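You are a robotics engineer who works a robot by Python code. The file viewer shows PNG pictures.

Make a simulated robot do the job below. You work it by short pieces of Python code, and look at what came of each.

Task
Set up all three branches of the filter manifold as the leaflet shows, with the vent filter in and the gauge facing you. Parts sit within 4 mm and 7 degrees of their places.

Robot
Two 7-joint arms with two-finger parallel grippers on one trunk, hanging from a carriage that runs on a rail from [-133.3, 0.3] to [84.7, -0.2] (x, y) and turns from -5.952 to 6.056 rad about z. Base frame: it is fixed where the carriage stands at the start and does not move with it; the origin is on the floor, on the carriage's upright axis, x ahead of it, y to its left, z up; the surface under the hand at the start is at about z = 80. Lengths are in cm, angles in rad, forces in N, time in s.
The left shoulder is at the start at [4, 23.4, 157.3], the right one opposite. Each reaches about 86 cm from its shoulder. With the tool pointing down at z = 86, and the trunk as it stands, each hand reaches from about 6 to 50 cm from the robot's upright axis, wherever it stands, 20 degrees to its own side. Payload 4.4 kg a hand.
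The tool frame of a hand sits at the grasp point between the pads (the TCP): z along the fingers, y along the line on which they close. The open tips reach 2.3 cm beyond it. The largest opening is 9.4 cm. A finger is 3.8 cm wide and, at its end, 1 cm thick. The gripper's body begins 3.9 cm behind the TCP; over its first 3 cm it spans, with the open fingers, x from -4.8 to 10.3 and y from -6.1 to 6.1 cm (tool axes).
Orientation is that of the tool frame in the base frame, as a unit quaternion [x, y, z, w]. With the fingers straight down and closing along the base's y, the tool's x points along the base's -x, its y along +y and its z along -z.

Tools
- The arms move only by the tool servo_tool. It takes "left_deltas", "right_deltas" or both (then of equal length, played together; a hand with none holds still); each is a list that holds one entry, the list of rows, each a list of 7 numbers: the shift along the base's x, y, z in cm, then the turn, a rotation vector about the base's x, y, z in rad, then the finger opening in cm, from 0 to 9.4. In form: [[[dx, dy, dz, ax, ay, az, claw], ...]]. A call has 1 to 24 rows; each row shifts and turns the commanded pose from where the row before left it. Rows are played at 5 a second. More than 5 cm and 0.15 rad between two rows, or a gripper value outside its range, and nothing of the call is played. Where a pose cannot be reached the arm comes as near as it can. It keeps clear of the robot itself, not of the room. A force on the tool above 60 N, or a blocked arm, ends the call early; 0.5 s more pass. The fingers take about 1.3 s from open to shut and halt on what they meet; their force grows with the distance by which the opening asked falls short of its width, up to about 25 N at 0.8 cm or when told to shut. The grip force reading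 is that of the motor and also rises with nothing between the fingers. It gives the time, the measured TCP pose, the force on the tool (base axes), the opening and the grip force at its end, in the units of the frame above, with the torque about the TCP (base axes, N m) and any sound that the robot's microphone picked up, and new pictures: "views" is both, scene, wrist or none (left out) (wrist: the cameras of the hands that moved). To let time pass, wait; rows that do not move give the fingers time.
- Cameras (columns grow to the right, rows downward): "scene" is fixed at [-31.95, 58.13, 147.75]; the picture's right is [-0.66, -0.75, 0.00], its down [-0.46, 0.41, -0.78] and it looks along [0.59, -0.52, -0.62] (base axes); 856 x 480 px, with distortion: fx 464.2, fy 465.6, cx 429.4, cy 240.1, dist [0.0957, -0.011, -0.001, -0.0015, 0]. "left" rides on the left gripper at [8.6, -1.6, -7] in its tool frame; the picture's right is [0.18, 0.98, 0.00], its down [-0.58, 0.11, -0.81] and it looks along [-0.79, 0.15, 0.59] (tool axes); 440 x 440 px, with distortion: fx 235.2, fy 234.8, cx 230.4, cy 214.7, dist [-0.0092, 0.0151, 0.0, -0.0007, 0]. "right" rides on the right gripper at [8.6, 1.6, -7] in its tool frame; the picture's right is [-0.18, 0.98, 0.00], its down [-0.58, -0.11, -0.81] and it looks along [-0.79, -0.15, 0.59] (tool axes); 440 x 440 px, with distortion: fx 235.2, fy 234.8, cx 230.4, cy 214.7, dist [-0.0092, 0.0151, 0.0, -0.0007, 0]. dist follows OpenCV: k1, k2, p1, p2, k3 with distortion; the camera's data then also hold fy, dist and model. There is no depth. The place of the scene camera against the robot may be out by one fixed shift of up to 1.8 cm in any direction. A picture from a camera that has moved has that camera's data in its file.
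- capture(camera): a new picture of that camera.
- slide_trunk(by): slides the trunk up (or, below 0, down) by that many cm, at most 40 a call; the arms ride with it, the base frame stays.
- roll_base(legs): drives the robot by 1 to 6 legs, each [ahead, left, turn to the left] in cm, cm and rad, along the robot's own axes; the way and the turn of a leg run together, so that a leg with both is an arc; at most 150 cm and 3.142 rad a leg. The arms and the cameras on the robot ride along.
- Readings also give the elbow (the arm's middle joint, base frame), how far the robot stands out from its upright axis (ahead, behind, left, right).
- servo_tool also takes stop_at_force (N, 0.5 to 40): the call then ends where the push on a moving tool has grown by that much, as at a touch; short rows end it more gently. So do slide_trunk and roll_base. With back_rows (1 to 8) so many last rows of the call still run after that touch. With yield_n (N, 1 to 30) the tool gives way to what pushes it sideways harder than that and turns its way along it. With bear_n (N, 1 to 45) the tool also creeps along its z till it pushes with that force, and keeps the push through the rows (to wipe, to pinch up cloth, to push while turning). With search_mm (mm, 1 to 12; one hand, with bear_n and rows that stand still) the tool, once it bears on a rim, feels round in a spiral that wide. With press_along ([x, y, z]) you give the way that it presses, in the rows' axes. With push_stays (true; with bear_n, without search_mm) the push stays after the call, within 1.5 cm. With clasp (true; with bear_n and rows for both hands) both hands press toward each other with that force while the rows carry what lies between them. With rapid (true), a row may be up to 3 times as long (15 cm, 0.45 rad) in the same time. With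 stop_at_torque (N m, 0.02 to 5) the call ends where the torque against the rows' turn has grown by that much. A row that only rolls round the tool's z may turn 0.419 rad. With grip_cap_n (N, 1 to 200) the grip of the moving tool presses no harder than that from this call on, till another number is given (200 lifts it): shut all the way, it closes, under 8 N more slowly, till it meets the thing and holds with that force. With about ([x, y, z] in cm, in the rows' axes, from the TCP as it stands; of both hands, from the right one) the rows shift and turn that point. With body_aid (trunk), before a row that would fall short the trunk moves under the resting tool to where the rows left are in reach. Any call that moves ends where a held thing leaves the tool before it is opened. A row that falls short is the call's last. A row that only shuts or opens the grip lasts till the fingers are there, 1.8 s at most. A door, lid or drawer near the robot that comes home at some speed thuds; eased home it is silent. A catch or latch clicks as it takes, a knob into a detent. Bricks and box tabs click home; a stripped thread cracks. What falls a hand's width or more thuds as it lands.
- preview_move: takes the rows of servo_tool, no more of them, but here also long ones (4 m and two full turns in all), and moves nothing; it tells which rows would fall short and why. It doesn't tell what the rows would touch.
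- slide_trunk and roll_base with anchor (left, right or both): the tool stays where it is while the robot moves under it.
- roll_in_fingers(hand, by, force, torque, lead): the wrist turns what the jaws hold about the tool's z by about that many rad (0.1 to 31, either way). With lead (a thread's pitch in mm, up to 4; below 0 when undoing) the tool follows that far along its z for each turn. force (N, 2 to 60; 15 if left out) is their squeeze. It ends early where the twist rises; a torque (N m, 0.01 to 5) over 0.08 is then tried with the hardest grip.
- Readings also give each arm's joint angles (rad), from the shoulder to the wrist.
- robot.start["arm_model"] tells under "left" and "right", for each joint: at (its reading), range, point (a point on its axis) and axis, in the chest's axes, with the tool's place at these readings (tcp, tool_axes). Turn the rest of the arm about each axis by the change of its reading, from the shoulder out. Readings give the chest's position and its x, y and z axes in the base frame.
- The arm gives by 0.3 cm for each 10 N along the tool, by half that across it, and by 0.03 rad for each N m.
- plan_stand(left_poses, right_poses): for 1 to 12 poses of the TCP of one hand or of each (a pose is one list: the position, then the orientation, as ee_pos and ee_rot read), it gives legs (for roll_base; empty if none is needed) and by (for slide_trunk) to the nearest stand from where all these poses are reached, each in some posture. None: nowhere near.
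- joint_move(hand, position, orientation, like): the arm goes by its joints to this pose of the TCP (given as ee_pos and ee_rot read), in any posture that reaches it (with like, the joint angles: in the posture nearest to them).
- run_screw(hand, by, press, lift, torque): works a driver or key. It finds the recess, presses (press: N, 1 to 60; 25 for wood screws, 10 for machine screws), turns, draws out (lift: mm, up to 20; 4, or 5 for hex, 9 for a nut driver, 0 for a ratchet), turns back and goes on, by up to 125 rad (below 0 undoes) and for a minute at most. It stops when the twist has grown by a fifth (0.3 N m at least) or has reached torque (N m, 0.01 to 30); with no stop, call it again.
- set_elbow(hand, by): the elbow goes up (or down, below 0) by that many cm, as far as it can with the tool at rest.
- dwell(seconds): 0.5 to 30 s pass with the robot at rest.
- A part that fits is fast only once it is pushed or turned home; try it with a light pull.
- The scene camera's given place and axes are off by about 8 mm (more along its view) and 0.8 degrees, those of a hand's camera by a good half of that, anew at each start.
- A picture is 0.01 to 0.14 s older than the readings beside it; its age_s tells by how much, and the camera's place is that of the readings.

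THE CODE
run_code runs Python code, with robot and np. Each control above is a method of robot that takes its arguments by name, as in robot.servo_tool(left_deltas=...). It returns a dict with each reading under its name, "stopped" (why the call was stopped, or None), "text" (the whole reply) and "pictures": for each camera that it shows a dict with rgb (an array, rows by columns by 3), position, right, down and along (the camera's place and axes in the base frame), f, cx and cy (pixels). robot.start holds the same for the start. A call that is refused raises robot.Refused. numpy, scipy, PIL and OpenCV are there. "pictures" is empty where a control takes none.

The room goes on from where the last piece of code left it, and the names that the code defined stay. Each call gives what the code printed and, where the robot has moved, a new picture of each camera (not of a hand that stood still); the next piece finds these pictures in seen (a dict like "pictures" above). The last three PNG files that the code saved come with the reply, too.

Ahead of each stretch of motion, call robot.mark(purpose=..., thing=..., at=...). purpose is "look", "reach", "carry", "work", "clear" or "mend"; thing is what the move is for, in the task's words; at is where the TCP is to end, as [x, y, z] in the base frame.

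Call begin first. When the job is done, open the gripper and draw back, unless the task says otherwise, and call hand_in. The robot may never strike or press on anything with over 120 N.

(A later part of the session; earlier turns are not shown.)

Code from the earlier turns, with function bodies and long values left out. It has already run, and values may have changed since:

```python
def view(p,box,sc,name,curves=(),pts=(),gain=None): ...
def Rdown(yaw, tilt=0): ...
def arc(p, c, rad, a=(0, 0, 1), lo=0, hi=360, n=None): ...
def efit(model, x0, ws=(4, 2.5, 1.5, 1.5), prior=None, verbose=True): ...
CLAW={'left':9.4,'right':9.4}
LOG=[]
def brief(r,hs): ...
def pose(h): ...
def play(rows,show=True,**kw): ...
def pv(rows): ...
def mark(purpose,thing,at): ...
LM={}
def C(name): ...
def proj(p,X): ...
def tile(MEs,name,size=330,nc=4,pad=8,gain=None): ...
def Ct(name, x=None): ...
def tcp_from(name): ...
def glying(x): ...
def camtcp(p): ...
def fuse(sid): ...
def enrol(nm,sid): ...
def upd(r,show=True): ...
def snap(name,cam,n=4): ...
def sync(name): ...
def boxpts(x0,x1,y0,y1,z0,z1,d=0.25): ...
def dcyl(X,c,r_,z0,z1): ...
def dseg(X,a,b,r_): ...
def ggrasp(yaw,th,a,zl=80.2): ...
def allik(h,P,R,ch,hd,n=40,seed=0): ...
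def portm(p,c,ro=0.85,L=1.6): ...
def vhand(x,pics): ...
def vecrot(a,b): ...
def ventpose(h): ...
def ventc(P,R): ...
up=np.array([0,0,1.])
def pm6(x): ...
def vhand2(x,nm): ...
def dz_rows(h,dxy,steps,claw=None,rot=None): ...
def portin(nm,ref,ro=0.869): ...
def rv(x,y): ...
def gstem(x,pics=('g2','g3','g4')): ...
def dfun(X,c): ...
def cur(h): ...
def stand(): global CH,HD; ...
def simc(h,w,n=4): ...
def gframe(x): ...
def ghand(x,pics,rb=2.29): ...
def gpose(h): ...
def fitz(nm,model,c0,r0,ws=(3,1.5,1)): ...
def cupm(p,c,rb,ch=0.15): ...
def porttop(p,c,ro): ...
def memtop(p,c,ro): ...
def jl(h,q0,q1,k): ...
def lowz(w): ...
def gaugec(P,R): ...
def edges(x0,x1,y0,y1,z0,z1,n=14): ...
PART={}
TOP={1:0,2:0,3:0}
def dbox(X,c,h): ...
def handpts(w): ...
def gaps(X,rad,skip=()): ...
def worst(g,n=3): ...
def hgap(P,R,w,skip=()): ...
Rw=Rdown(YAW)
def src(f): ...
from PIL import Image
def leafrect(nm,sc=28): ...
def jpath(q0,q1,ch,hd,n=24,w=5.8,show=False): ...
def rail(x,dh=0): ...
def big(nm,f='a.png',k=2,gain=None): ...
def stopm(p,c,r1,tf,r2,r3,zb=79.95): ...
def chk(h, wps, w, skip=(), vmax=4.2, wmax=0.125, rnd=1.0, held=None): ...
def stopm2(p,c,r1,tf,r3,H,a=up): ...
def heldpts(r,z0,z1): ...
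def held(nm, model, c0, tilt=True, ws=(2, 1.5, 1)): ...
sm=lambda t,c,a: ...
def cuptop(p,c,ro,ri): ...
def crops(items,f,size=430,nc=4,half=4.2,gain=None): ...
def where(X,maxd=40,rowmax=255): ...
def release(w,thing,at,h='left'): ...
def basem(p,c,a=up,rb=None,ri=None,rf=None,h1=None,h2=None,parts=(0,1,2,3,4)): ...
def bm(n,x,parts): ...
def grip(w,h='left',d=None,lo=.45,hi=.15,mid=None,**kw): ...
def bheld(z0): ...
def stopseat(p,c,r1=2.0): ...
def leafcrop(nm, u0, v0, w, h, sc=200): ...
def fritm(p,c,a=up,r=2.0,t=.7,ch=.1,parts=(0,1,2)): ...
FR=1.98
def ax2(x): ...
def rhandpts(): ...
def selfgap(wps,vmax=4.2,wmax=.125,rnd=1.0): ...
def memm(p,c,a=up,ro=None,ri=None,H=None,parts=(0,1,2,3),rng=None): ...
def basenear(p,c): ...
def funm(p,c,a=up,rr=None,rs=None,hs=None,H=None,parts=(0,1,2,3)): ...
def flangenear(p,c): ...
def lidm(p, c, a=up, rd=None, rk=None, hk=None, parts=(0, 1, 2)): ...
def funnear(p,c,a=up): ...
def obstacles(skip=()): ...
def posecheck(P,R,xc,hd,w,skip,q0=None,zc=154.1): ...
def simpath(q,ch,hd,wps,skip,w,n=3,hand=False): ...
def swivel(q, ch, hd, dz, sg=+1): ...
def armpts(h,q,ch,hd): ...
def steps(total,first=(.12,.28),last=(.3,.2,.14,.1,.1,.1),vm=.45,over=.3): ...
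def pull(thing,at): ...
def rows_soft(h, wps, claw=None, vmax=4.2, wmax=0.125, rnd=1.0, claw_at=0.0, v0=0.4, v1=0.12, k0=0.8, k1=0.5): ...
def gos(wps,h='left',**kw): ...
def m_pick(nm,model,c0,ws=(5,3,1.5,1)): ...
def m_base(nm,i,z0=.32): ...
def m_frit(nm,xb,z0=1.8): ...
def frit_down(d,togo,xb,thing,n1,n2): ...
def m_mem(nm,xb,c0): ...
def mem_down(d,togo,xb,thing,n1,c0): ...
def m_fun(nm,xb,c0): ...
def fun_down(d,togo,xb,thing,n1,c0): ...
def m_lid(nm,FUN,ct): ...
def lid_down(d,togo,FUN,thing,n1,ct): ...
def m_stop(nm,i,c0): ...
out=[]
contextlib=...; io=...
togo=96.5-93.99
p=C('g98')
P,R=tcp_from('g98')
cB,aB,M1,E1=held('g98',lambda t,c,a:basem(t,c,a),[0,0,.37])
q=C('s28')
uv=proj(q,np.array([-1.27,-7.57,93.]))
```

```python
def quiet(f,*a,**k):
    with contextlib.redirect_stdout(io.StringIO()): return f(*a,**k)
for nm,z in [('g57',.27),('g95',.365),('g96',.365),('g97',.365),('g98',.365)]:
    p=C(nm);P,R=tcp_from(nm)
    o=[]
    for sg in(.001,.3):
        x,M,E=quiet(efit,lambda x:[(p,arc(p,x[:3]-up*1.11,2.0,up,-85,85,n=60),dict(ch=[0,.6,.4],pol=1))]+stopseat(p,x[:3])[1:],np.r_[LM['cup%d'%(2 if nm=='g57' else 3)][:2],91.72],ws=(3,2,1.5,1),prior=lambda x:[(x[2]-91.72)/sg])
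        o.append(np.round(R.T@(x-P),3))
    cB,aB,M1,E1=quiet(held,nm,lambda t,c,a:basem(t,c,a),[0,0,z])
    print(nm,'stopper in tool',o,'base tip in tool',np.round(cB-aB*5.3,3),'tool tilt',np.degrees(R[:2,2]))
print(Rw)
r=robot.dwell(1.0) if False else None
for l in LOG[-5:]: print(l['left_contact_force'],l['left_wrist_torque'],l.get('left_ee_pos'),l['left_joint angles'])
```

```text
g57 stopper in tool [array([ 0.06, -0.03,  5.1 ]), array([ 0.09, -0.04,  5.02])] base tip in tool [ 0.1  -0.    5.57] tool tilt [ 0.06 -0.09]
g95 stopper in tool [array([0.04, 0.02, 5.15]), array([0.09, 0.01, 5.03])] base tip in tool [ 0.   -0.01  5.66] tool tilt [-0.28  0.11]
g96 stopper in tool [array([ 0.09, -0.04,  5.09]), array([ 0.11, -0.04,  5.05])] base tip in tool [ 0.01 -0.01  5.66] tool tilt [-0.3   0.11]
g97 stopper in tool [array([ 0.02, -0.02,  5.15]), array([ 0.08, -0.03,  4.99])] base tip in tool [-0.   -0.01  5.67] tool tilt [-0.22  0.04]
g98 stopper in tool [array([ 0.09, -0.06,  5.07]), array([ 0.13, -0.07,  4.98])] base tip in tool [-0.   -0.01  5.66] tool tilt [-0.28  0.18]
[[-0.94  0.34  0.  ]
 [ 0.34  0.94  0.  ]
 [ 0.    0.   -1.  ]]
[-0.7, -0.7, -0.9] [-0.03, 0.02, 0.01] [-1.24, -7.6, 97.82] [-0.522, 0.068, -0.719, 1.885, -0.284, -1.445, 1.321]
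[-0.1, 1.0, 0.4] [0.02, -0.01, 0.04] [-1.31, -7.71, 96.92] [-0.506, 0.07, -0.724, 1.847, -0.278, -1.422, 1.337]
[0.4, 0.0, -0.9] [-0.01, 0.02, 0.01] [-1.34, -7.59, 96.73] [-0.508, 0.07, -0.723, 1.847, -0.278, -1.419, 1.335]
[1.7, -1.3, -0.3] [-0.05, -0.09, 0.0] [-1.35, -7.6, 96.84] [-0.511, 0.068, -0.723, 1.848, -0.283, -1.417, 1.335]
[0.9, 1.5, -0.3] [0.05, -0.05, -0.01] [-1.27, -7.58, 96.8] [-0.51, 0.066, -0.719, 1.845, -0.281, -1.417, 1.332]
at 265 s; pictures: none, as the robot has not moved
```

```python
P,R=pose('left')
mark('work','filter base for branch 3',[P[0],P[1],94.35])
r=play({'left':[[0,0,0,0,0,0,CLAW['left']]]*2},bear_n=10,search_mm=2)
print(r['text'][:900])
snap('g99','left');p=C('g99');P,R=tcp_from('g99');cB,aB,M1,E1=held('g99',lambda t,c,a:basem(t,c,a),[0,0,.37]);print('TCP',P,'base top',P+R@cB,np.degrees(R@aB)[:2])
snap('s29','scene');q=C('s29');uv=proj(q,np.array([-1.27,-7.57,93.]))
Image.fromarray(np.hstack([view(p,(152,75,302,225),5,None),view(q,(round(uv[0])-25,round(uv[1])-25,round(uv[0])+25,round(uv[1])+25),15,None)])).save('a.png')
```

```text
t 284.3 stopped=None
 left pos [-1.25, -7.58, 94.36] F [3.0, -1.1, 5.4] T [0.06, -0.18, 0.05] w 5.7 gf 25.1 q [-0.51, 0.04, -0.68, 1.76, -0.3, -1.34, 1.3] el [2.0, 23.0, 121.0]
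 left_mean force: [0.35, 1.19, 5.52]
 right_mean force: [0.01, 0.0, 0.02]
 left joints allow a turn about the tool's z of: [6.109, -0.524]
 the left tool went since the first touch: [-0.04, 0.01, 0.0] chest [-9.37, 0.09, 154.81]
t: 284.3
left_ee_pos: [-1.25, -7.58, 94.36]
left_ee_rot: [0.181, 0.983, 0.0, -0.001]
left_contact_force: [3.0, -1.1, 5.4]
left_mean force: [0.35, 1.19, 5.52]
left_wrist_torque: [0.06, -0.18, 0.05]
left_width: 5.7
left_gripper_force: 25.1
left_joint angles: [-0.511, 0.037, -0.682, 1.758, -0.297, -1.337, 1.299]
left_elbow: [2.29, 23.27, 120.94]
right_ee_pos: [-26.71, -10.73, 109.67]
right_ee_rot: [0.896, 0.388, -0.197, 0.087]
right_contact_force: [-0.5, 0.8, -0.2]
right_mean force: [0.01, 0.0, 0.02]
right_wrist_torque: [0.02, -0.01, 0.02]
right_width: 5.33
right_gripper_force: 0.0
right_joint angles: [-1.0, 0.4, -0.665, 2.363, -0.738, -1.604, 2.154]
right_elbow: [-53.15, -0.22, 133.93]
left joints allow a turn about the tool's z of: [6.109, -0.524]
the left tool went since the first touch: [-0.04, 0.01, 0.0]
trunk travel left (down, up): [-68.6, 8.4]
robot x, y, heading: [-9.36, 0.08, -0.9
fit [-0.002, 0.009, 0.368, 0.004, 0.005] | n,med px [(15, 0.22), (18, 0.1), (7, 0.15), (18, 0.11), (16, 0.28)]
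TCP [-1.27 -7.64 94.33] base top [-1.26 -7.63 93.96] [-0.14  0.32]
at 284 s; pictures: scene, left, a.png
```

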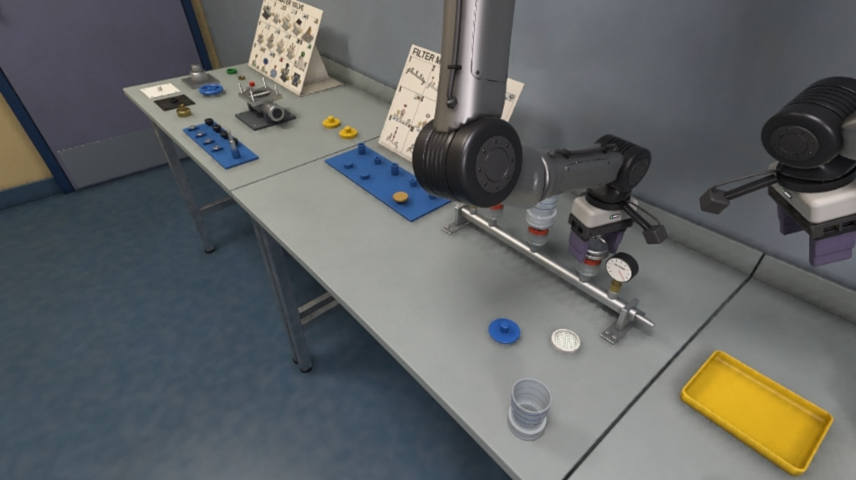

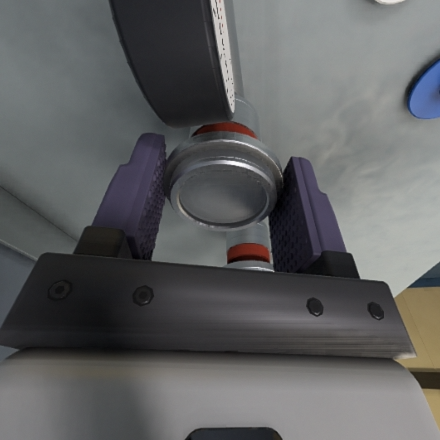

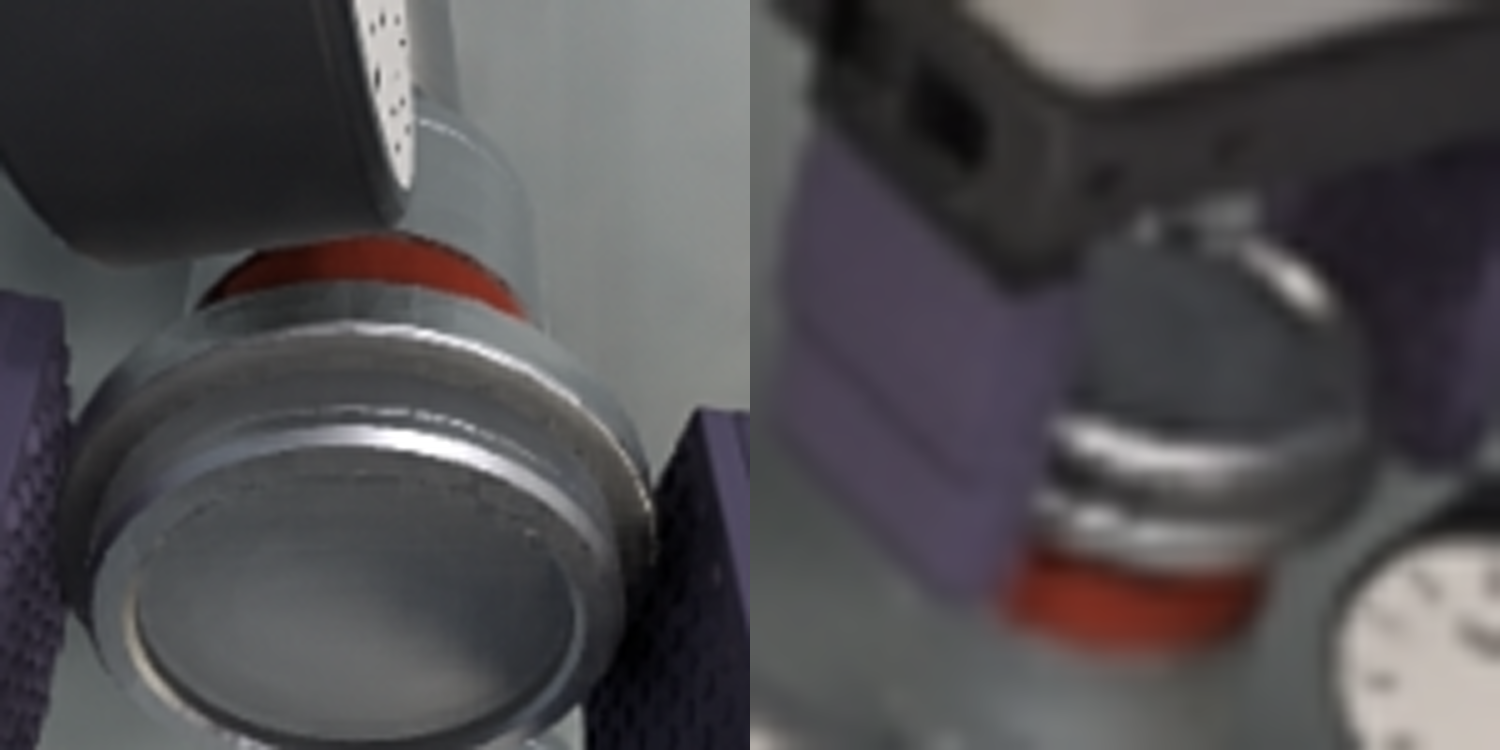

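```python
P,R=pose('left');print(worst(hgap(P,R,6.8,skip=('cup3','br3','branch3')),5))
r=release(6.8,'filter base for branch 3',P);brief(r,['left'])
TOP[3]=94.0
snap('g100','left');p=C('g100');P,R=tcp_from('g100')
XB3,M,E=efit(lambda x:basem(p,x[:3]),[-1.27,-7.6,93.98],ws=(3,2,1.5,1));print(P,XB3)
for i,l in list(enumerate(LOG))[-22:]:
    print(i,l['t'],l['left_ee_pos'],l['left_ee_rot'],l['left_width'],l['left_joint angles'])
```

```text
gauge 1.5 cup3 2.0 branch2 3.8 neck3 5.6 knob2 6.0
t 285.6 stopped=None
 left pos [-1.28, -7.55, 94.37] F [0.0, 0.8, -0.4] T [0.02, 0.01, 0.02] w 6.81 gf 0.0 q [-0.51, 0.04, -0.68, 1.76, -0.3, -1.34, 1.3] el [3.0, 23.0, 121.0]
 left_mean force: [0.32, -0.35, 0.01]
 right_mean force: [-0.06, 0.04, 0.0]
 left joints allow a turn about the tool's z of: [6.109, -0.524] chest [-9.4, 0.1, 154.82]
fit [-1.259, -7.581, 93.957] | n,med px [(18, 0.23), (20, 0.1), (8, 0.11), (25, 0.37), (15, 0.22)]
[-1.29 -7.56 94.33] [-1.26 -7.58 93.96]
90 226.5 [10.82, -7.06, 104.11] [0.675, 0.728, -0.084, 0.089] 1.45 [-0.358, 0.318, -1.08, 1.918, -0.311, -1.272, 0.613]
91 227.2 [10.82, -7.06, 104.1] [0.675, 0.728, -0.084, 0.089] 3.37 [-0.358, 0.318, -1.08, 1.918, -0.311, -1.272, 0.613]
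92 230.5 [12.4, 21.69, 90.36] [0.176, 0.984, -0.001, -0.002] 5.75 [-0.813, 0.367, -0.665, 1.44, -0.433, -0.639, 1.679]
93 234.6 [-0.9, 21.95, 84.5] [0.175, 0.985, 0.0, -0.003] 3.8 [-0.812, 0.363, -0.661, 1.431, -0.433, -0.634, 1.674]
94 237.6 [-1.47, -7.68, 95.79] [0.174, 0.985, -0.001, 0.002] 3.8 [-0.496, 0.073, -0.733, 1.806, -0.281, -1.388, 1.358]
95 240.8 [-1.37, -7.53, 92.78] [0.174, 0.985, -0.002, 0.001] 3.8 [-0.476, 0.068, -0.717, 1.707, -0.269, -1.302, 1.365]
96 241.7 [-1.37, -7.54, 92.77] [0.175, 0.985, 0.0, 0.0] 3.8 [-0.475, 0.065, -0.716, 1.705, -0.269, -1.306, 1.363]
97 243.2 [-1.25, -7.56, 92.63] [0.173, 0.985, -0.001, 0.0] 4.12 [-0.475, 0.065, -0.714, 1.702, -0.267, -1.3, 1.363]
98 245.6 [-1.13, -7.38, 93.51] [0.173, 0.985, -0.001, 0.0] 4.82 [-0.485, 0.068, -0.714, 1.73, -0.271, -1.318, 1.358]
99 246.5 [-1.31, -7.67, 93.09] [0.173, 0.985, -0.001, 0.0] 3.8 [-0.48, 0.063, -0.712, 1.716, -0.271, -1.311, 1.358]
100 248.1 [-1.31, -7.68, 93.09] [0.173, 0.985, -0.001, 0.0] 3.8 [-0.48, 0.063, -0.712, 1.716, -0.271, -1.311, 1.358]
101 249.8 [-1.31, -7.67, 93.09] [0.173, 0.985, -0.001, 0.0] 3.8 [-0.48, 0.063, -0.712, 1.716, -0.271, -1.311, 1.356]
102 251.2 [-1.34, -7.56, 93.22] [0.173, 0.985, -0.001, 0.0] 4.81 [-0.482, 0.063, -0.712, 1.719, -0.271, -1.312, 1.356]
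103 254.6 [26.24, 5.0, 85.55] [0.174, 0.985, 0.001, 0.001] 8.63 [-0.398, 0.545, -0.452, 1.517, 0.326, -0.93, 1.063]
104 256.2 [26.23, 5.01, 85.53] [0.174, 0.985, 0.001, 0.001] 5.7 [-0.398, 0.545, -0.452, 1.517, 0.326, -0.929, 1.063]
105 259.4 [-1.24, -7.6, 97.82] [0.174, 0.985, 0.0, -0.003] 5.7 [-0.522, 0.068, -0.719, 1.885, -0.284, -1.445, 1.321]
106 261.3 [-1.31, -7.71, 96.92] [0.174, 0.985, 0.0, -0.003] 5.7 [-0.506, 0.07, -0.724, 1.847, -0.278, -1.422, 1.337]
107 262.5 [-1.34, -7.59, 96.73] [0.175, 0.985, 0.001, -0.003] 5.7 [-0.508, 0.07, -0.723, 1.847, -0.278, -1.419, 1.335]
108 263.9 [-1.35, -7.6, 96.84] [0.174, 0.985, 0.001, -0.002] 5.7 [-0.511, 0.068, -0.723, 1.848, -0.283, -1.417, 1.335]
109 265.4 [-1.27, -7.58, 96.8] [0.175, 0.985, 0.001, -0.003] 5.7 [-0.51, 0.066, -0.719, 1.845, -0.281, -1.417, 1.332]
110 284.3 [-1.25, -7.58, 94.36] [0.181, 0.983, 0.0, -0.001] 5.7 [-0.511, 0.037, -0.682, 1.758, -0.297, -1.337, 1.299]
111 285.6 [-1.28, -7.55, 94.37] [0.182, 0.983, 0.0, 0.001] 6.81 [-0.513, 0.038, -0.682, 1.759, -0.298, -1.337, 1.299]
at 286 s; pictures: scene, left
```

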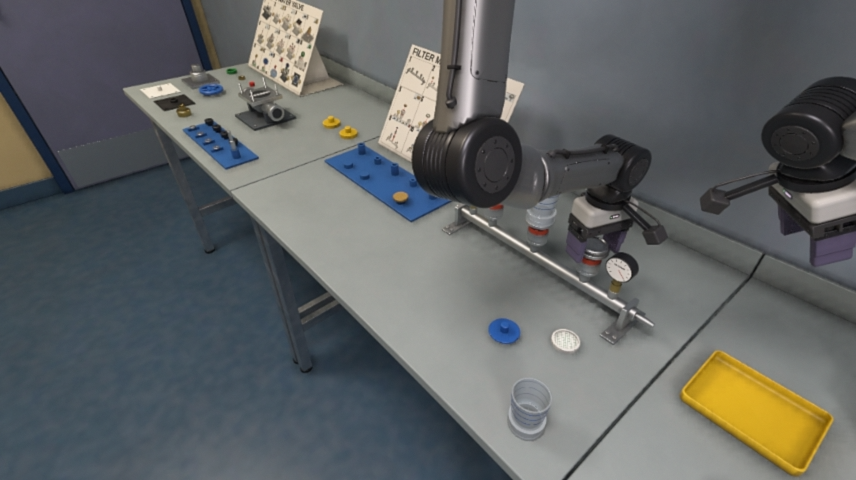

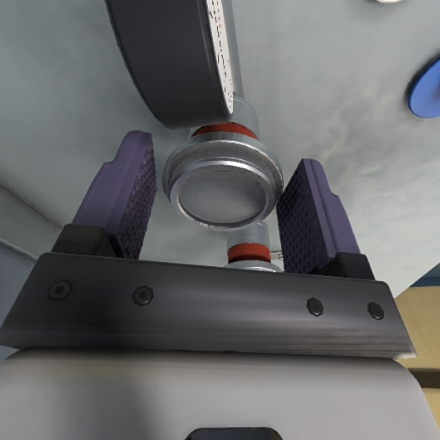

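```python
for i,l in list(enumerate(LOG))[68:80]:
    print(i,l['t'],l['left_ee_pos'],l['left_ee_rot'],l['left_width'],l['left_joint angles'],l.get('robot x, y, heading'))
P,R=cur('left')
F3=np.array([48.73,-1.66,84.4])
for yaw,tilt in[(-20,0),(-35,0),(0,0)]:
    Rf=Rdown(yaw,tilt) if yaw!=-20 else Rw
    wps=[(P+[0,0,3.6],Rw),(P+[1,7,4.5],Rw),(np.array([14,8.5,97]),Rw),(np.array([40,7,91]),Rf),(F3+[0,0,3],Rf),(F3,Rf)]
    try: chk('left',wps,6.8,skip=('fritC',))
    except Exception as e: print(e)
```

```text
68 172.9 [10.61, -7.66, 96.8] [0.174, 0.985, -0.001, 0.001] 5.74 [-0.543, 0.035, -0.728, 1.855, -0.332, -1.421, 1.33] [3.68, -0.25, -0.969]
69 176.7 [10.87, -7.72, 94.29] [0.174, 0.985, -0.001, 0.001] 5.74 [-0.522, 0.03, -0.71, 1.77, -0.319, -1.351, 1.337] [3.68, -0.25, -0.969]
70 177.4 [10.87, -7.72, 94.29] [0.174, 0.985, -0.001, 0.001] 7.03 [-0.522, 0.03, -0.71, 1.768, -0.319, -1.351, 1.339] [3.68, -0.25, -0.969]
71 181.9 [64.31, -1.59, 84.31] [0.174, 0.985, 0.001, -0.001] 5.82 [0.168, 0.545, -0.363, 0.78, 0.749, -0.909, 0.422] [3.68, -0.25, -0.969]
72 183.0 [64.56, -1.83, 84.34] [0.174, 0.985, 0.002, -0.001] 3.84 [0.183, 0.539, -0.365, 0.759, 0.75, -0.906, 0.412] [3.68, -0.25, -0.969]
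73 187.6 [10.72, -7.63, 97.02] [0.174, 0.985, 0.0, -0.001] 3.84 [-0.548, 0.03, -0.716, 1.866, -0.33, -1.424, 1.314] [3.68, -0.25, -0.969]
74 189.6 [10.67, -7.68, 96.37] [0.174, 0.985, 0.0, -0.001] 3.84 [-0.543, 0.026, -0.714, 1.838, -0.33, -1.403, 1.321] [3.68, -0.25, -0.969]
75 190.4 [10.7, -7.63, 96.36] [0.174, 0.985, 0.0, -0.001] 5.23 [-0.545, 0.028, -0.714, 1.838, -0.33, -1.401, 1.319] [3.68, -0.25, -0.969]
76 194.7 [25.93, -21.3, 87.1] [0.421, 0.907, 0.0, 0.0] 6.45 [0.072, -0.007, -0.665, 0.941, 0.047, -1.002, 0.735] [3.68, -0.25, -0.969]
77 197.2 [25.79, -21.24, 82.64] [0.427, 0.904, -0.001, 0.001] 6.45 [0.194, -0.106, -0.658, 0.534, 0.051, -0.75, 0.716] [3.68, -0.25, -0.969]
78 198.9 [25.79, -21.22, 82.64] [0.427, 0.904, -0.001, 0.001] 4.9 [0.194, -0.106, -0.658, 0.532, 0.051, -0.75, 0.716] [3.68, -0.25, -0.969]
79 202.2 [11.1, -8.16, 97.36] [0.422, 0.907, -0.001, 0.0] 4.9 [-0.389, 0.106, -0.834, 1.637, -0.225, -1.3, 0.974] [3.68, -0.24, -0.969]
hand: branch3 0.4 gauge 0.8 cup3 2.0 post4 2.8 | arm: branch2 7.9 knob2 8.5 | q [ 0.13  0.55 -0.43  0.84  0.75 -0.89  0.5 ] marg 0.41 err 0.00 rows 17
hand: branch3 0.4 gauge 0.8 cup3 2.0 post4 2.8 | arm: branch2 7.9 knob2 8.5 | q [ 0.15  0.58 -0.51  0.84  0.81 -0.86  0.27] marg 0.41 err 0.00 rows 17
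hand: branch3 0.4 gauge 0.8 cup3 2.0 post4 2.6 | arm: branch2 7.9 knob2 8.5 | q [ 0.12  0.51 -0.31  0.84  0.67 -0.92  0.8 ] marg 0.40 err 0.00 rows 17
at 286 s; pictures: none, as the robot has not moved
```

```python
P,R=cur('left')
F3=np.array([48.73,-1.66,84.4])
wps=[(P+[0,0,4.6],Rw),(P+[1.5,7,5.6],Rw),(np.array([14,8.5,97.5]),Rw),(np.array([40,6,91.5]),Rw),(F3+[0,0,3.2],Rw),(F3,Rw)]
G,GA,em=chk('left',wps,6.8,skip=('fritC',));print(worst(G,8));print(selfgap(wps))
ok=pv({'left':rows_soft('left',wps,claw=5.8,claw_at=.3)})
if ok and G['gauge']>1.1:
    mark('reach','frit for branch 3',F3)
    gos(wps,claw=5.8,claw_at=.3)
    snap('g101','left');xf,t,R=m_pick('g101',lambda p,c:fritm(p,c,up,FR,.575,.1,(0,1,2,3,4)),PART['fritC']+[0,0,.08])
```

```text
hand: branch3 0.4 gauge 1.2 cup3 2.0 post4 2.8 | arm: branch2 7.9 knob2 8.5 | q [ 0.13  0.55 -0.41  0.84  0.74 -0.89  0.5 ] marg 0.40 err 0.00 rows 17
branch3 0.4 gauge 1.2 cup3 2.0 post4 2.8 post3 3.6 branch2 3.8 knob2 5.6 neck3 5.6
[ 9.2  5.  11.6]
preview: every row is in reach
t 290.1 stopped=None
 left pos [48.66, -1.52, 84.06] F [0.1, 0.7, -0.5] T [0.0, -0.02, 0.01] w 5.8 gf 0.0 q [0.14, 0.54, -0.4, 0.82, 0.74, -0.89, 0.49] el [31.0, 15.0, 123.0]
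 left joints allow a turn about the tool's z of: [3.665, -3.491] chest [-9.47, -0.01, 154.75]
fit [48.773, -1.663, 82.56] | n,med px [(16, 0.06), (22, 0.4), (22, 0.09), (8, 0.05), (8, 0.07)]
TCP [48.68 -1.52 84.09] tool [-0.15 -0.11  1.53]
at 290 s; pictures: scene, left, b.png
```

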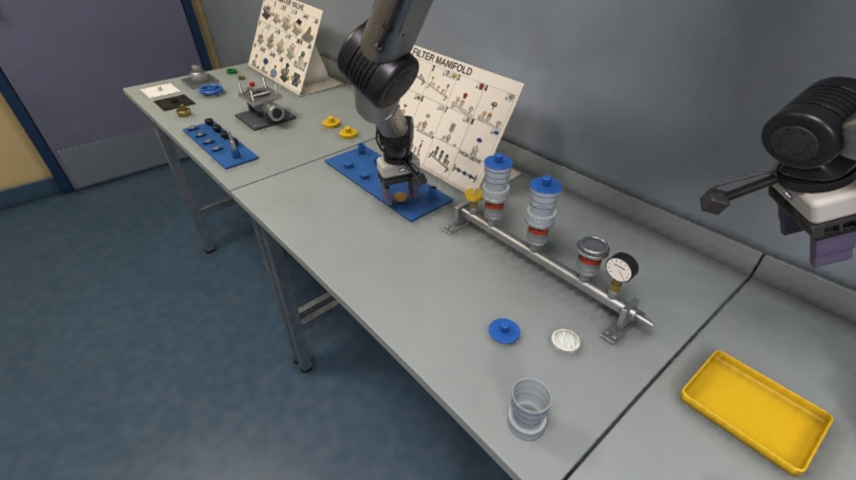

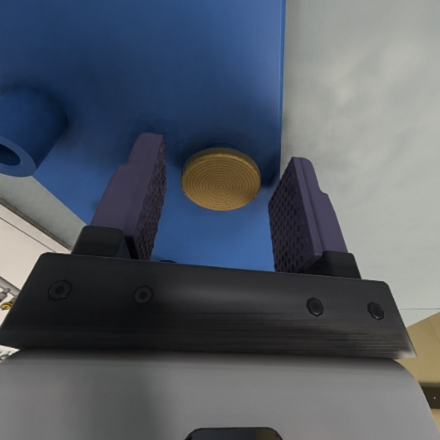

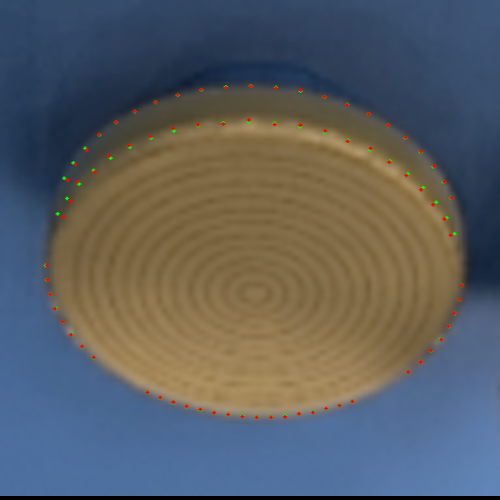

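```python
d=R@(t-np.array([0,0,1.8]));print(d)
mark('reach','frit for branch 3',P+d if False else tcp_from('g101')[0]+d)
ok=grip(4.0,d=d,mid=5.3)
snap('g102','left');cF,aF,M1,E1=held('g102',lambda t,c,a:fritm(t,c,a,FR,.575),[-.03,0,1.8],ws=(3,2,1.5,1));tile([(M1,E1)],'b.png',size=500,gain=.75)
```

```text
[ 0.11 -0.15  0.27]
t 291.3 stopped=None
 left pos [48.9, -1.74, 84.24] F [0.5, -0.9, 0.0] T [0.03, 0.0, 0.02] w 3.87 gf 24.9 q [0.13, 0.54, -0.4, 0.83, 0.74, -0.9, 0.5] el [31.0, 14.0, 123.0]
 left joints allow a turn about the tool's z of: [3.665, -3.491] chest [-9.46, -0.01, 154.75]
grip ok True
fit [-0.064, 0.018, 1.848, 0.02, -0.002] | n,med px [(16, 0.09), (19, 0.25), (21, 0.19)]
at 291 s; pictures: scene, left, b.png
```

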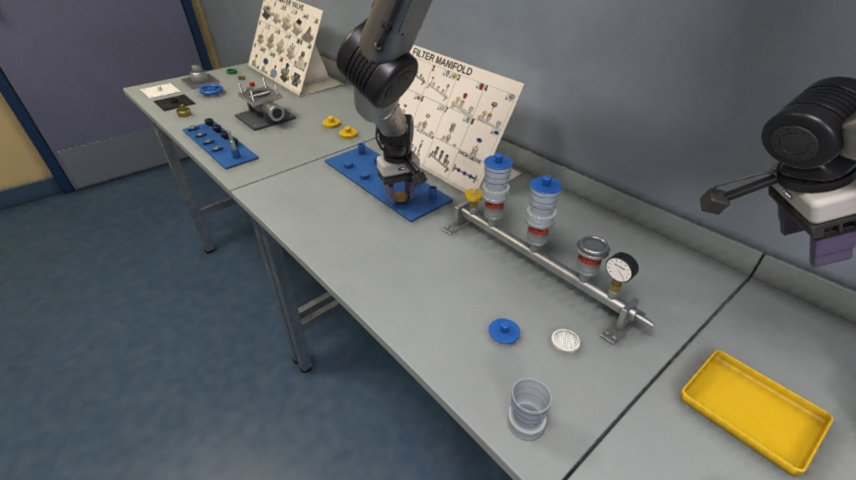

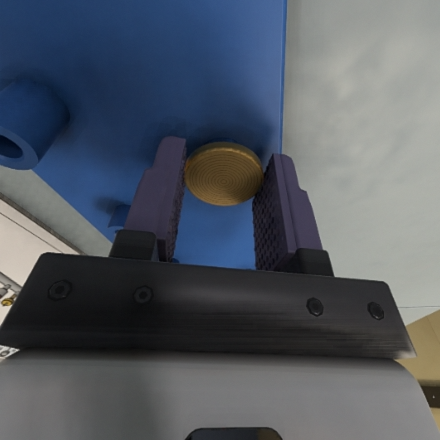

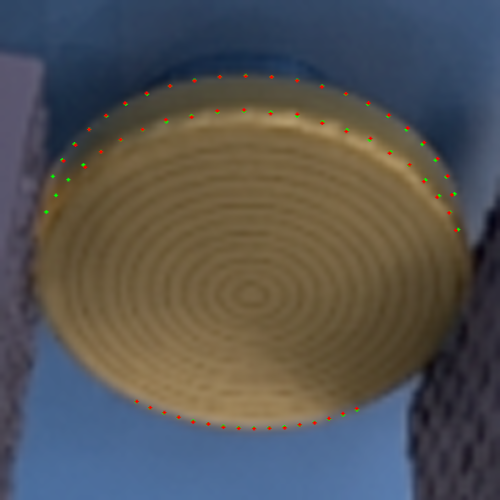

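```python
PART.pop('fritC',None)
P,R=cur('left')
Ph=np.r_[XB3[:2]-(Rw@np.array([cF[0],cF[1],0]))[:2],97.0]
wps=[(P+[0,0,3.5],Rw),(np.array([40,6,92]),Rw),(np.array([14,8.5,97.8]),Rw),(Ph+[1.5,7,2.2],Rw),(Ph+[0,1.5,1.8],Rw),(Ph+[0,0,1.1],Rw),(Ph,Rw)]
G,GA,em=chk('left',wps,3.9,held=heldpts(2,1.8,2.5));print(worst(G,8));print(selfgap(wps))
ok=pv({'left':rows_soft('left',wps)})
if ok and G['gauge']>1.0:
    mark('carry','frit for branch 3',Ph)
    gos(wps)
    snap('g103','left');d,togo=m_frit('g103',XB3,1.84)
```

```text
hand: branch3 0.5 gauge 1.0 branch2 3.6 cup3 4.0 | arm: branch2 10.0 knob2 10.2 | q [-0.54  0.04 -0.69  1.85 -0.31 -1.41  1.3 ] marg 0.40 err 0.00 rows 16
branch3 0.5 gauge 1.0 branch2 3.6 cup3 4.0 post3 4.2 post4 4.2 knob2 5.5 branch1 6.5
[ 9.2  5.2 11.6]
preview: every row is in reach
t 295.8 stopped=None
 left pos [-1.47, -7.57, 97.04] F [0.8, 0.4, -0.2] T [0.0, 0.0, 0.0] w 3.87 gf 24.8 q [-0.54, 0.03, -0.68, 1.85, -0.31, -1.4, 1.3] el [2.0, 24.0, 121.0]
 left joints allow a turn about the tool's z of: [6.109, -0.524] chest [-9.46, -0.01, 154.8]
fit [-0.001, 0.012, 1.783, 0.003, 0.001] | n,med px [(16, 0.06), (20, 0.38), (21, 0.13)]
fit [-1.326, -7.516, 93.942] | n,med px [(15, 0.17), (21, 0.1), (16, 0.23)]
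TCP [-1.39 -7.61 97.03] frit bottom [-1.38 -7.6  94.57] d [0.06 0.09] tilt [-0.2   0.16] to go 0.79
at 296 s; pictures: scene, left, b.png
```

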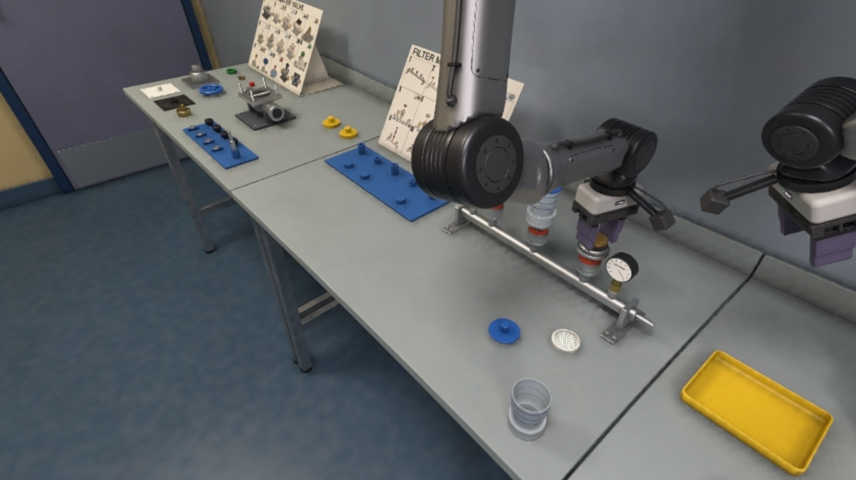

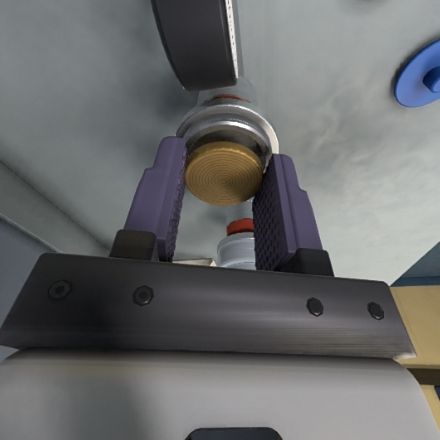

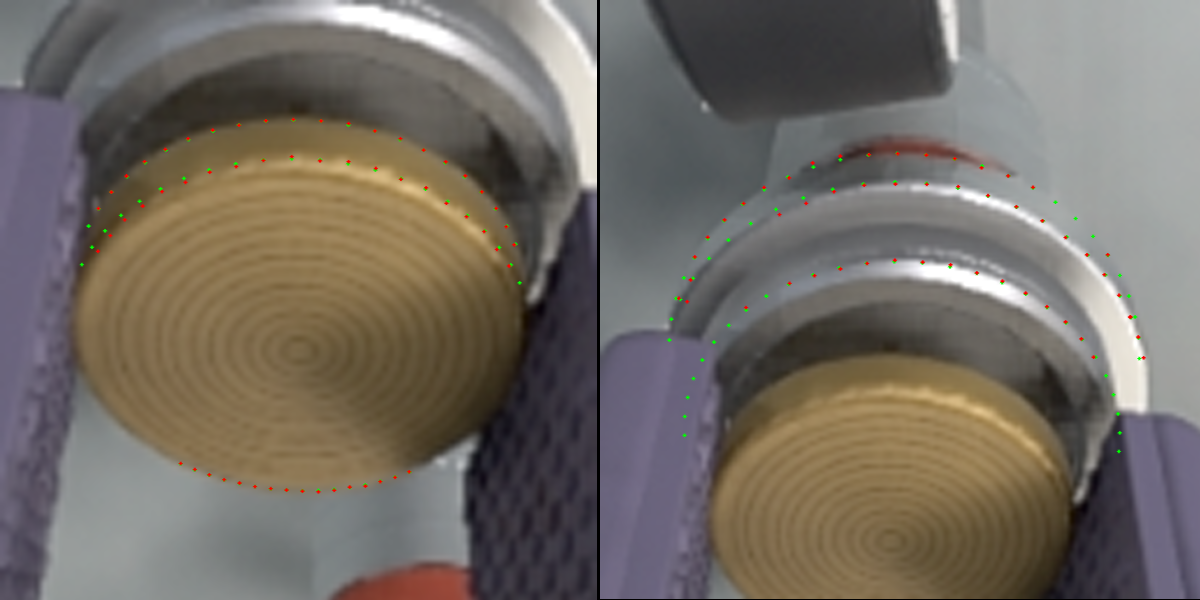

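```python
ok=frit_down(d,togo,np.array([-1.31,-7.54,93.96]),'frit for branch 3','g104','g105');print(ok)
```

```text
t 297.9 stopped=stopped in row 8 (left hand): the force on the tool changed by as much as was asked; the commanded pose now lies on the row's line, as far along as the tool got
 left pos [-1.3, -7.6, 96.32] F [-0.1, 0.1, -0.5] T [0.03, 0.01, 0.02] w 3.87 gf 25.4 q [-0.54, 0.04, -0.68, 1.83, -0.31, -1.39, 1.3] el [2.0, 24.0, 121.0]
 left joints allow a turn about the tool's z of: [6.109, -0.524]
 stopped in row 8 (left hand): the force on the tool changed by as much as was asked; the commanded pose now lies on the row's line, as far along as the tool got chest [-9.46, -0.01, 154.8]
fit [0.006, 0.02, 1.775, 0.0, 0.0] | n,med px [(16, 0.08), (20, 0.49)]
fit [-1.31, -7.526, 93.962] | n,med px [(14, 0.12), (20, 0.24), (13, 0.22)]
base in tool [ 0.08 -0.06  2.32] frit [0.01 0.02 1.77]
False
at 298 s; pictures: scene, left, a.png
```

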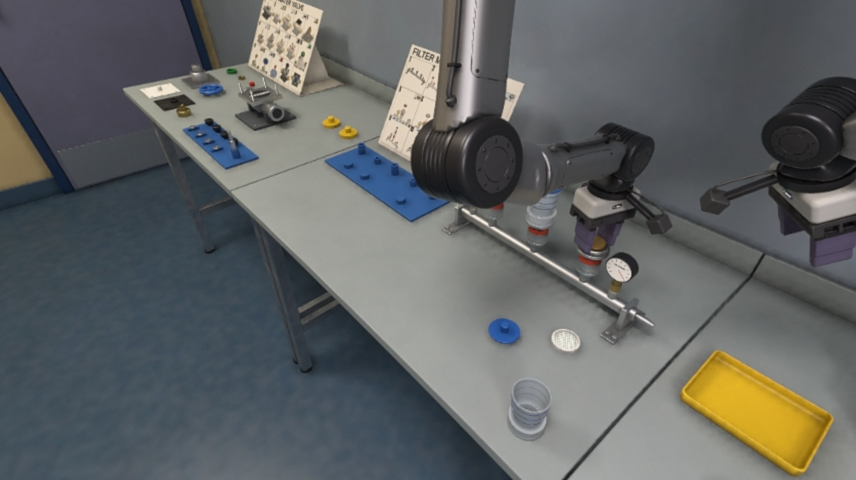

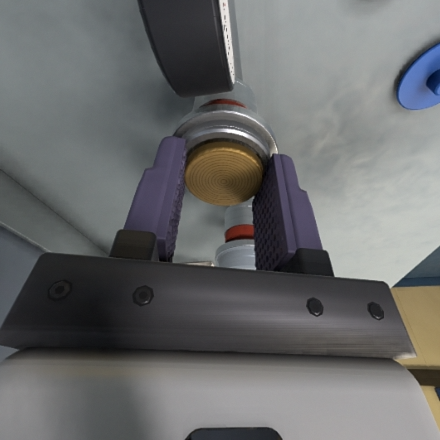

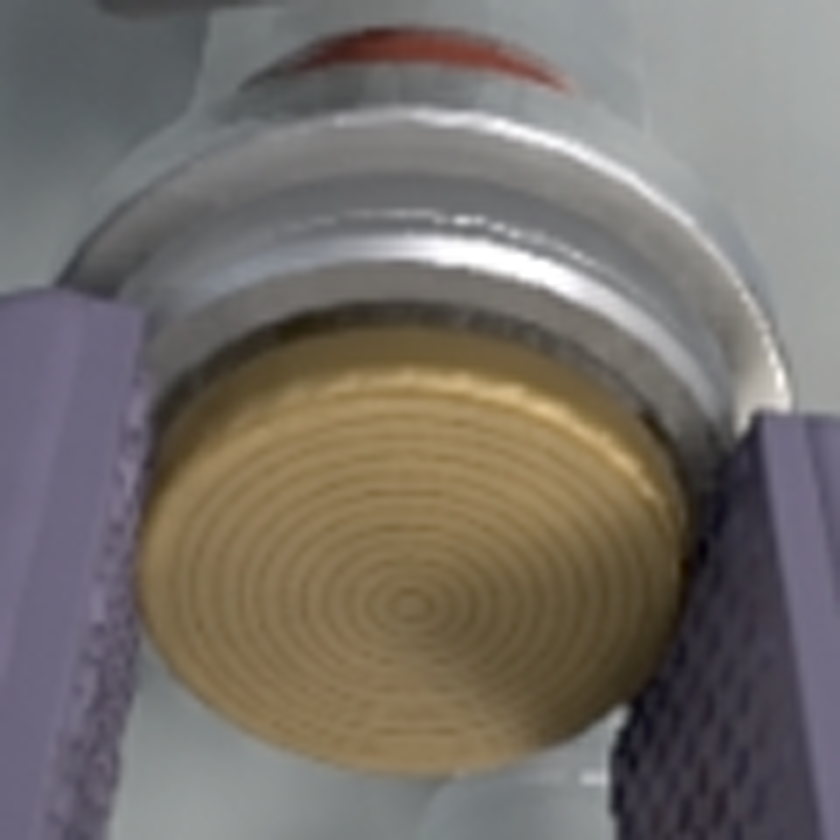

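```python
P,R=tcp_from('g104');dd=R@np.array([.055,-.06,0])
mark('clear','frit for branch 3',P+dd)
r=play({'left':[[float(dd[0]),float(dd[1]),0.0,0,0,0,0.0],[0,0,0,0,0,0,5.2]]})
snap('g105','left');p2=C('g105')
x,M,E=efit(lambda x:basem(p2,x[:3],parts=(0,3,4)),XB3,ws=(2,1.5,1),prior=lambda x:[(x[2]-93.98)/.05])
xf,M2,E2=efit(lambda x:fritm(p2,x[:3],ax2(x[3:]),FR,.575,parts=(0,1,3,4)),np.r_[x[:2],94.28,0,0],ws=(4,2.5,1.5,1),prior=lambda x:[x[3]/.05,x[4]/.05])
print('frit rel. base',xf[:3]-x,np.degrees(xf[3:]));XB3=x
Image.fromarray(np.hstack([view(C(n_),(165,95,285,215),6,None,gain=.7) for n_ in('g64','g105')])).save('a.png')
```

```text
t 298.7 stopped=None
 left pos [-1.23, -7.59, 96.32] F [-0.4, -0.3, -0.6] T [0.0, -0.01, -0.01] w 5.26 gf 0.1 q [-0.54, 0.03, -0.68, 1.83, -0.31, -1.38, 1.3] el [2.0, 24.0, 122.0]
 left joints allow a turn about the tool's z of: [6.109, -0.524] chest [-9.46, -0.01, 154.8]
fit [-1.288, -7.552, 93.986] | n,med px [(24, 0.11), (19, 0.19), (14, 0.28)]
fit [-1.186, -7.561, 94.174, -0.018, 0.001] | n,med px [(16, 0.04), (22, 0.23), (8, 0.06), (8, 0.16)]
frit rel. base [ 0.1  -0.01  0.19] [-1.03  0.04]
at 299 s; pictures: scene, left, a.png
```

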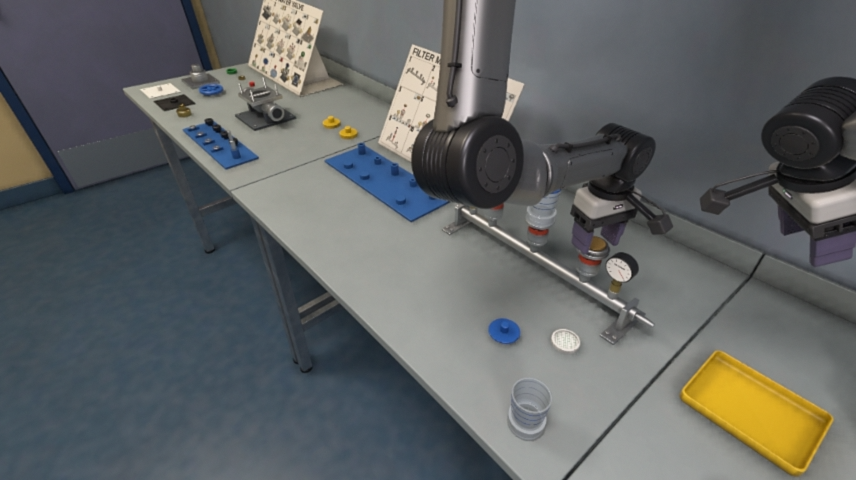

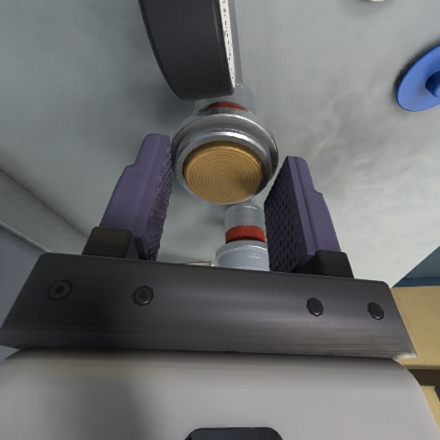

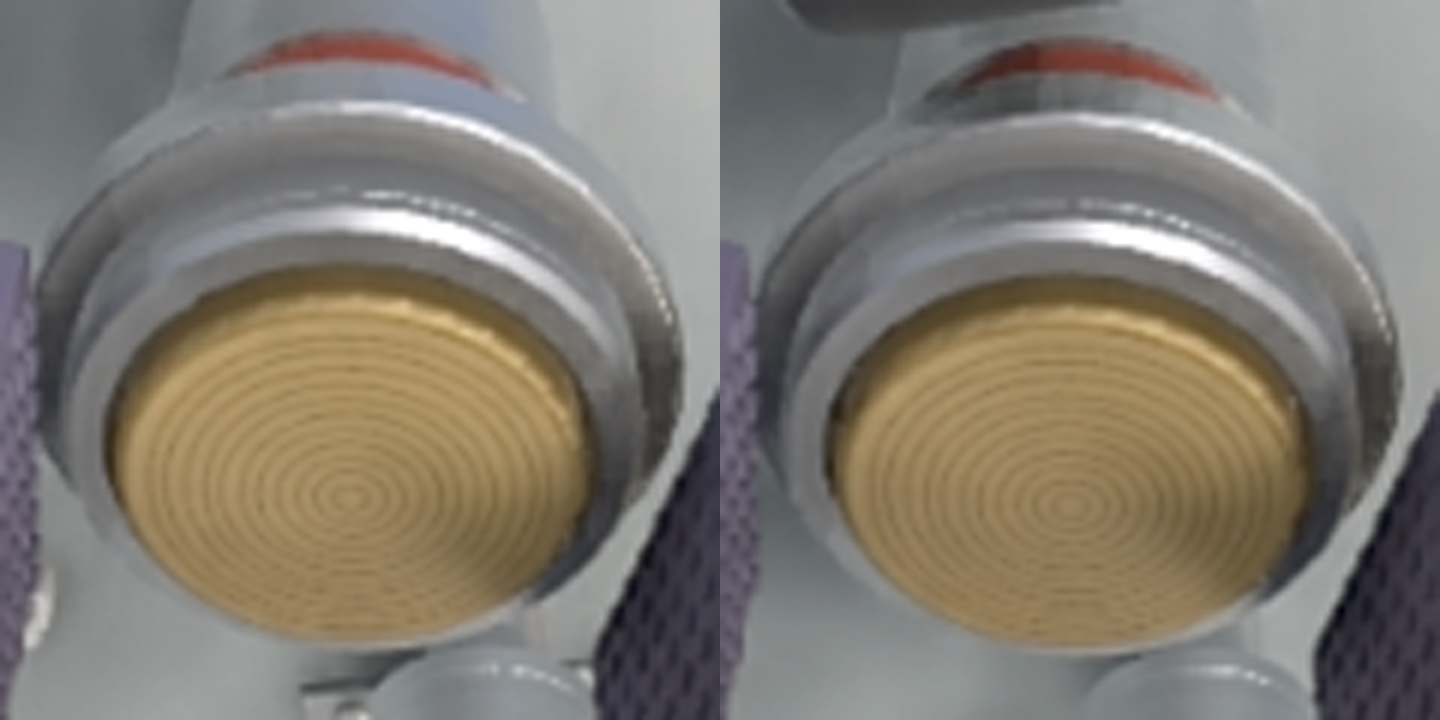

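```python
P,R=cur('left')
mark('work','frit for branch 3',[P[0],P[1],96.55])
play({'left':[[0,0,.5,0,0,0,5.2],[0,0,.25,0,0,0,5.2],[0,0,0,0,0,0,1.4]]},show=False)
r=play(dz_rows('left',(0,0),[.2,.15,.12,.1,.1,.1,.1,.1,.1]),stop_at_force=6)
print([k for k in r.keys()]);print(r['text'][:200]);print([l for l in r['text'].split('\n') if 'sound' in l or 'heard' in l or 'snap' in l])
snap('g106','left');print(tcp_from('g106')[0])
```

```text
t 302.3 stopped=stopped in row 6 (left hand): the force on the tool changed by as much as was asked; the commanded pose now lies on the row's line, as far along as the tool got
 left pos [-1.33, -7.59, 96.53] F [-0.2, -0.1, -0.6] T [0.02, -0.04, 0.0] w 1.35 gf 0.1 q [-0.54, 0.03, -0.68, 1.84, -0.31, -1.39, 1.29] el [2.0, 24.0, 121.0]
 left joints allow a turn about the tool's z of: [6.109, -0.524]
 stopped in row 6 (left hand): the force on the tool changed by as much as was asked; the commanded pose now lies on the row's line, as far along as the tool got chest [-9.46, -0.01, 154.8]
['stopped', 'text', 't', 'left_ee_pos', 'left_ee_rot', 'left_contact_force', 'left_wrist_torque', 'left_width', 'left_gripper_force', 'left_joint angles', 'left_elbow', 'right_ee_pos', 'right_ee_rot', 'right_contact_force', 'right_wrist_torque', 'right_width', 'right_gripper_force', 'right_joint angles', 'right_elbow', "left joints allow a turn about the tool's z of", 'trunk travel left (down, up)', 'robot x, y, heading', 'stands out', 'chest position', 'chest axes', 'stopped in row 6 (left hand)', 'pictures']
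t: 302.3
left_ee_pos: [-1.33, -7.59, 96.53]
left_ee_rot: [0.171, 0.985, -0.001, 0.001]
left_contact_force: [-0.2, -0.1, -0.6]
left_wrist_torque: [0.02, -0.04, 0.0]
left_width: 1.35
left_gripper_force:
[]
[-1.36 -7.6  96.59]
at 302 s; pictures: scene, left
```

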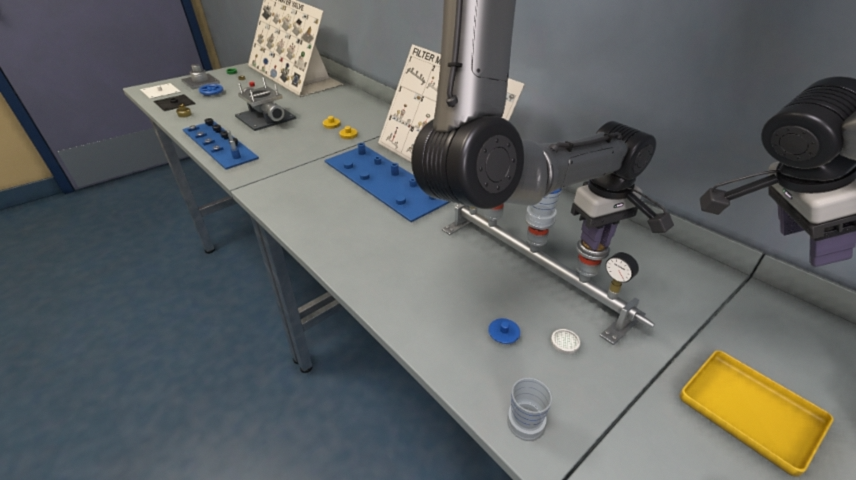

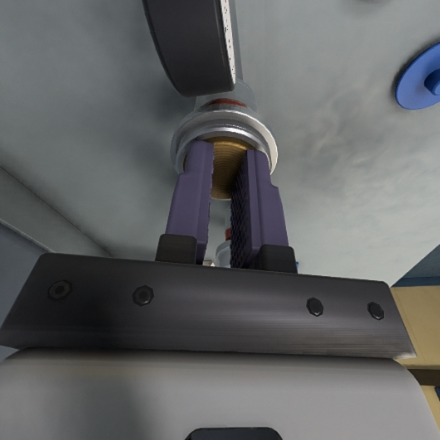

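```python
TOP[3]=94.3
P,R=cur('left')
Pm=np.array([-6.19,3.88,82.7])
wps=[(P+[0,0,1.8],Rw),(P+[-.5,6,2.2],Rw),(Pm+[0,1,11],Rw),(Pm+[0,0,4],Rw),(Pm,Rw)]
G,GA,em=chk('left',wps,6.4,skip=('mem3',));print(worst(G,8));print(selfgap(wps))
ok=pv({'left':rows_soft('left',wps,claw=6.4,claw_at=.15)})
print(worst(hgap(Pm,Rw,6.4,skip=('mem3',)),5))
```

```text
hand: branch3 0.1 gauge 1.3 lid3 3.5 branch2 3.9 | arm: branch3 5.3 gauge 5.9 | q [-0.58  0.06 -0.69  1.32 -0.42 -0.87  1.52] marg 0.41 err 0.00 rows 7
branch3 0.1 gauge 1.3 lid3 3.5 branch2 3.9 cup3 3.9 brackets 4.5 tube 4.9 lid3k 5.5
[ 6.8  4.5 11. ]
preview: every row is in reach
lid3 3.5 branch3 3.9 gauge 4.4 brackets 4.5 cup3 4.8
at 302 s; pictures: scene
```

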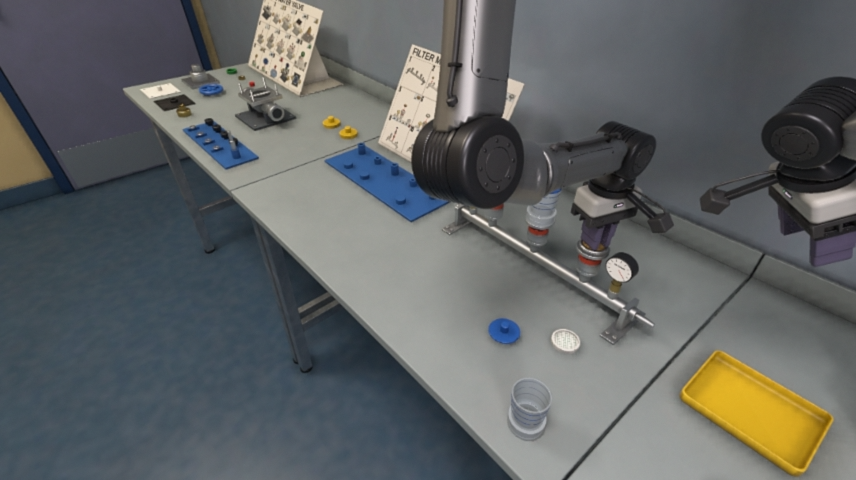

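```python
Pm=np.array([-6.19,3.88,83.0])
wps=[(P+[0,0,2.0],Rw),(P+[-.5,6,2.4],Rw),(Pm+[0,1,11],Rw),(Pm+[0,0,4],Rw),(Pm,Rw)]
mark('reach','membrane for branch 3',Pm)
gos(wps,claw=6.4,claw_at=.15)
snap('g107','left');xm,t,R=m_pick('g107',memm,PART['mem3'])
```

```text
t 304.7 stopped=None
 left pos [-6.21, 3.92, 83.08] F [-0.2, 0.5, 0.1] T [-0.03, -0.02, 0.03] w 6.46 gf 0.0 q [-0.59, 0.06, -0.68, 1.34, -0.42, -0.87, 1.51] el [2.0, 26.0, 123.0]
 left joints allow a turn about the tool's z of: [5.934, -0.873] chest [-9.46, 0.0, 154.79]
fit [-6.204, 3.906, 80.823] | n,med px [(30, 0.19), (23, 0.09), (24, 0.23), (16, 0.22)]
TCP [-6.18  3.92 83.12] tool [ 0.02 -0.01  2.29]
at 305 s; pictures: scene, left, b.png
```

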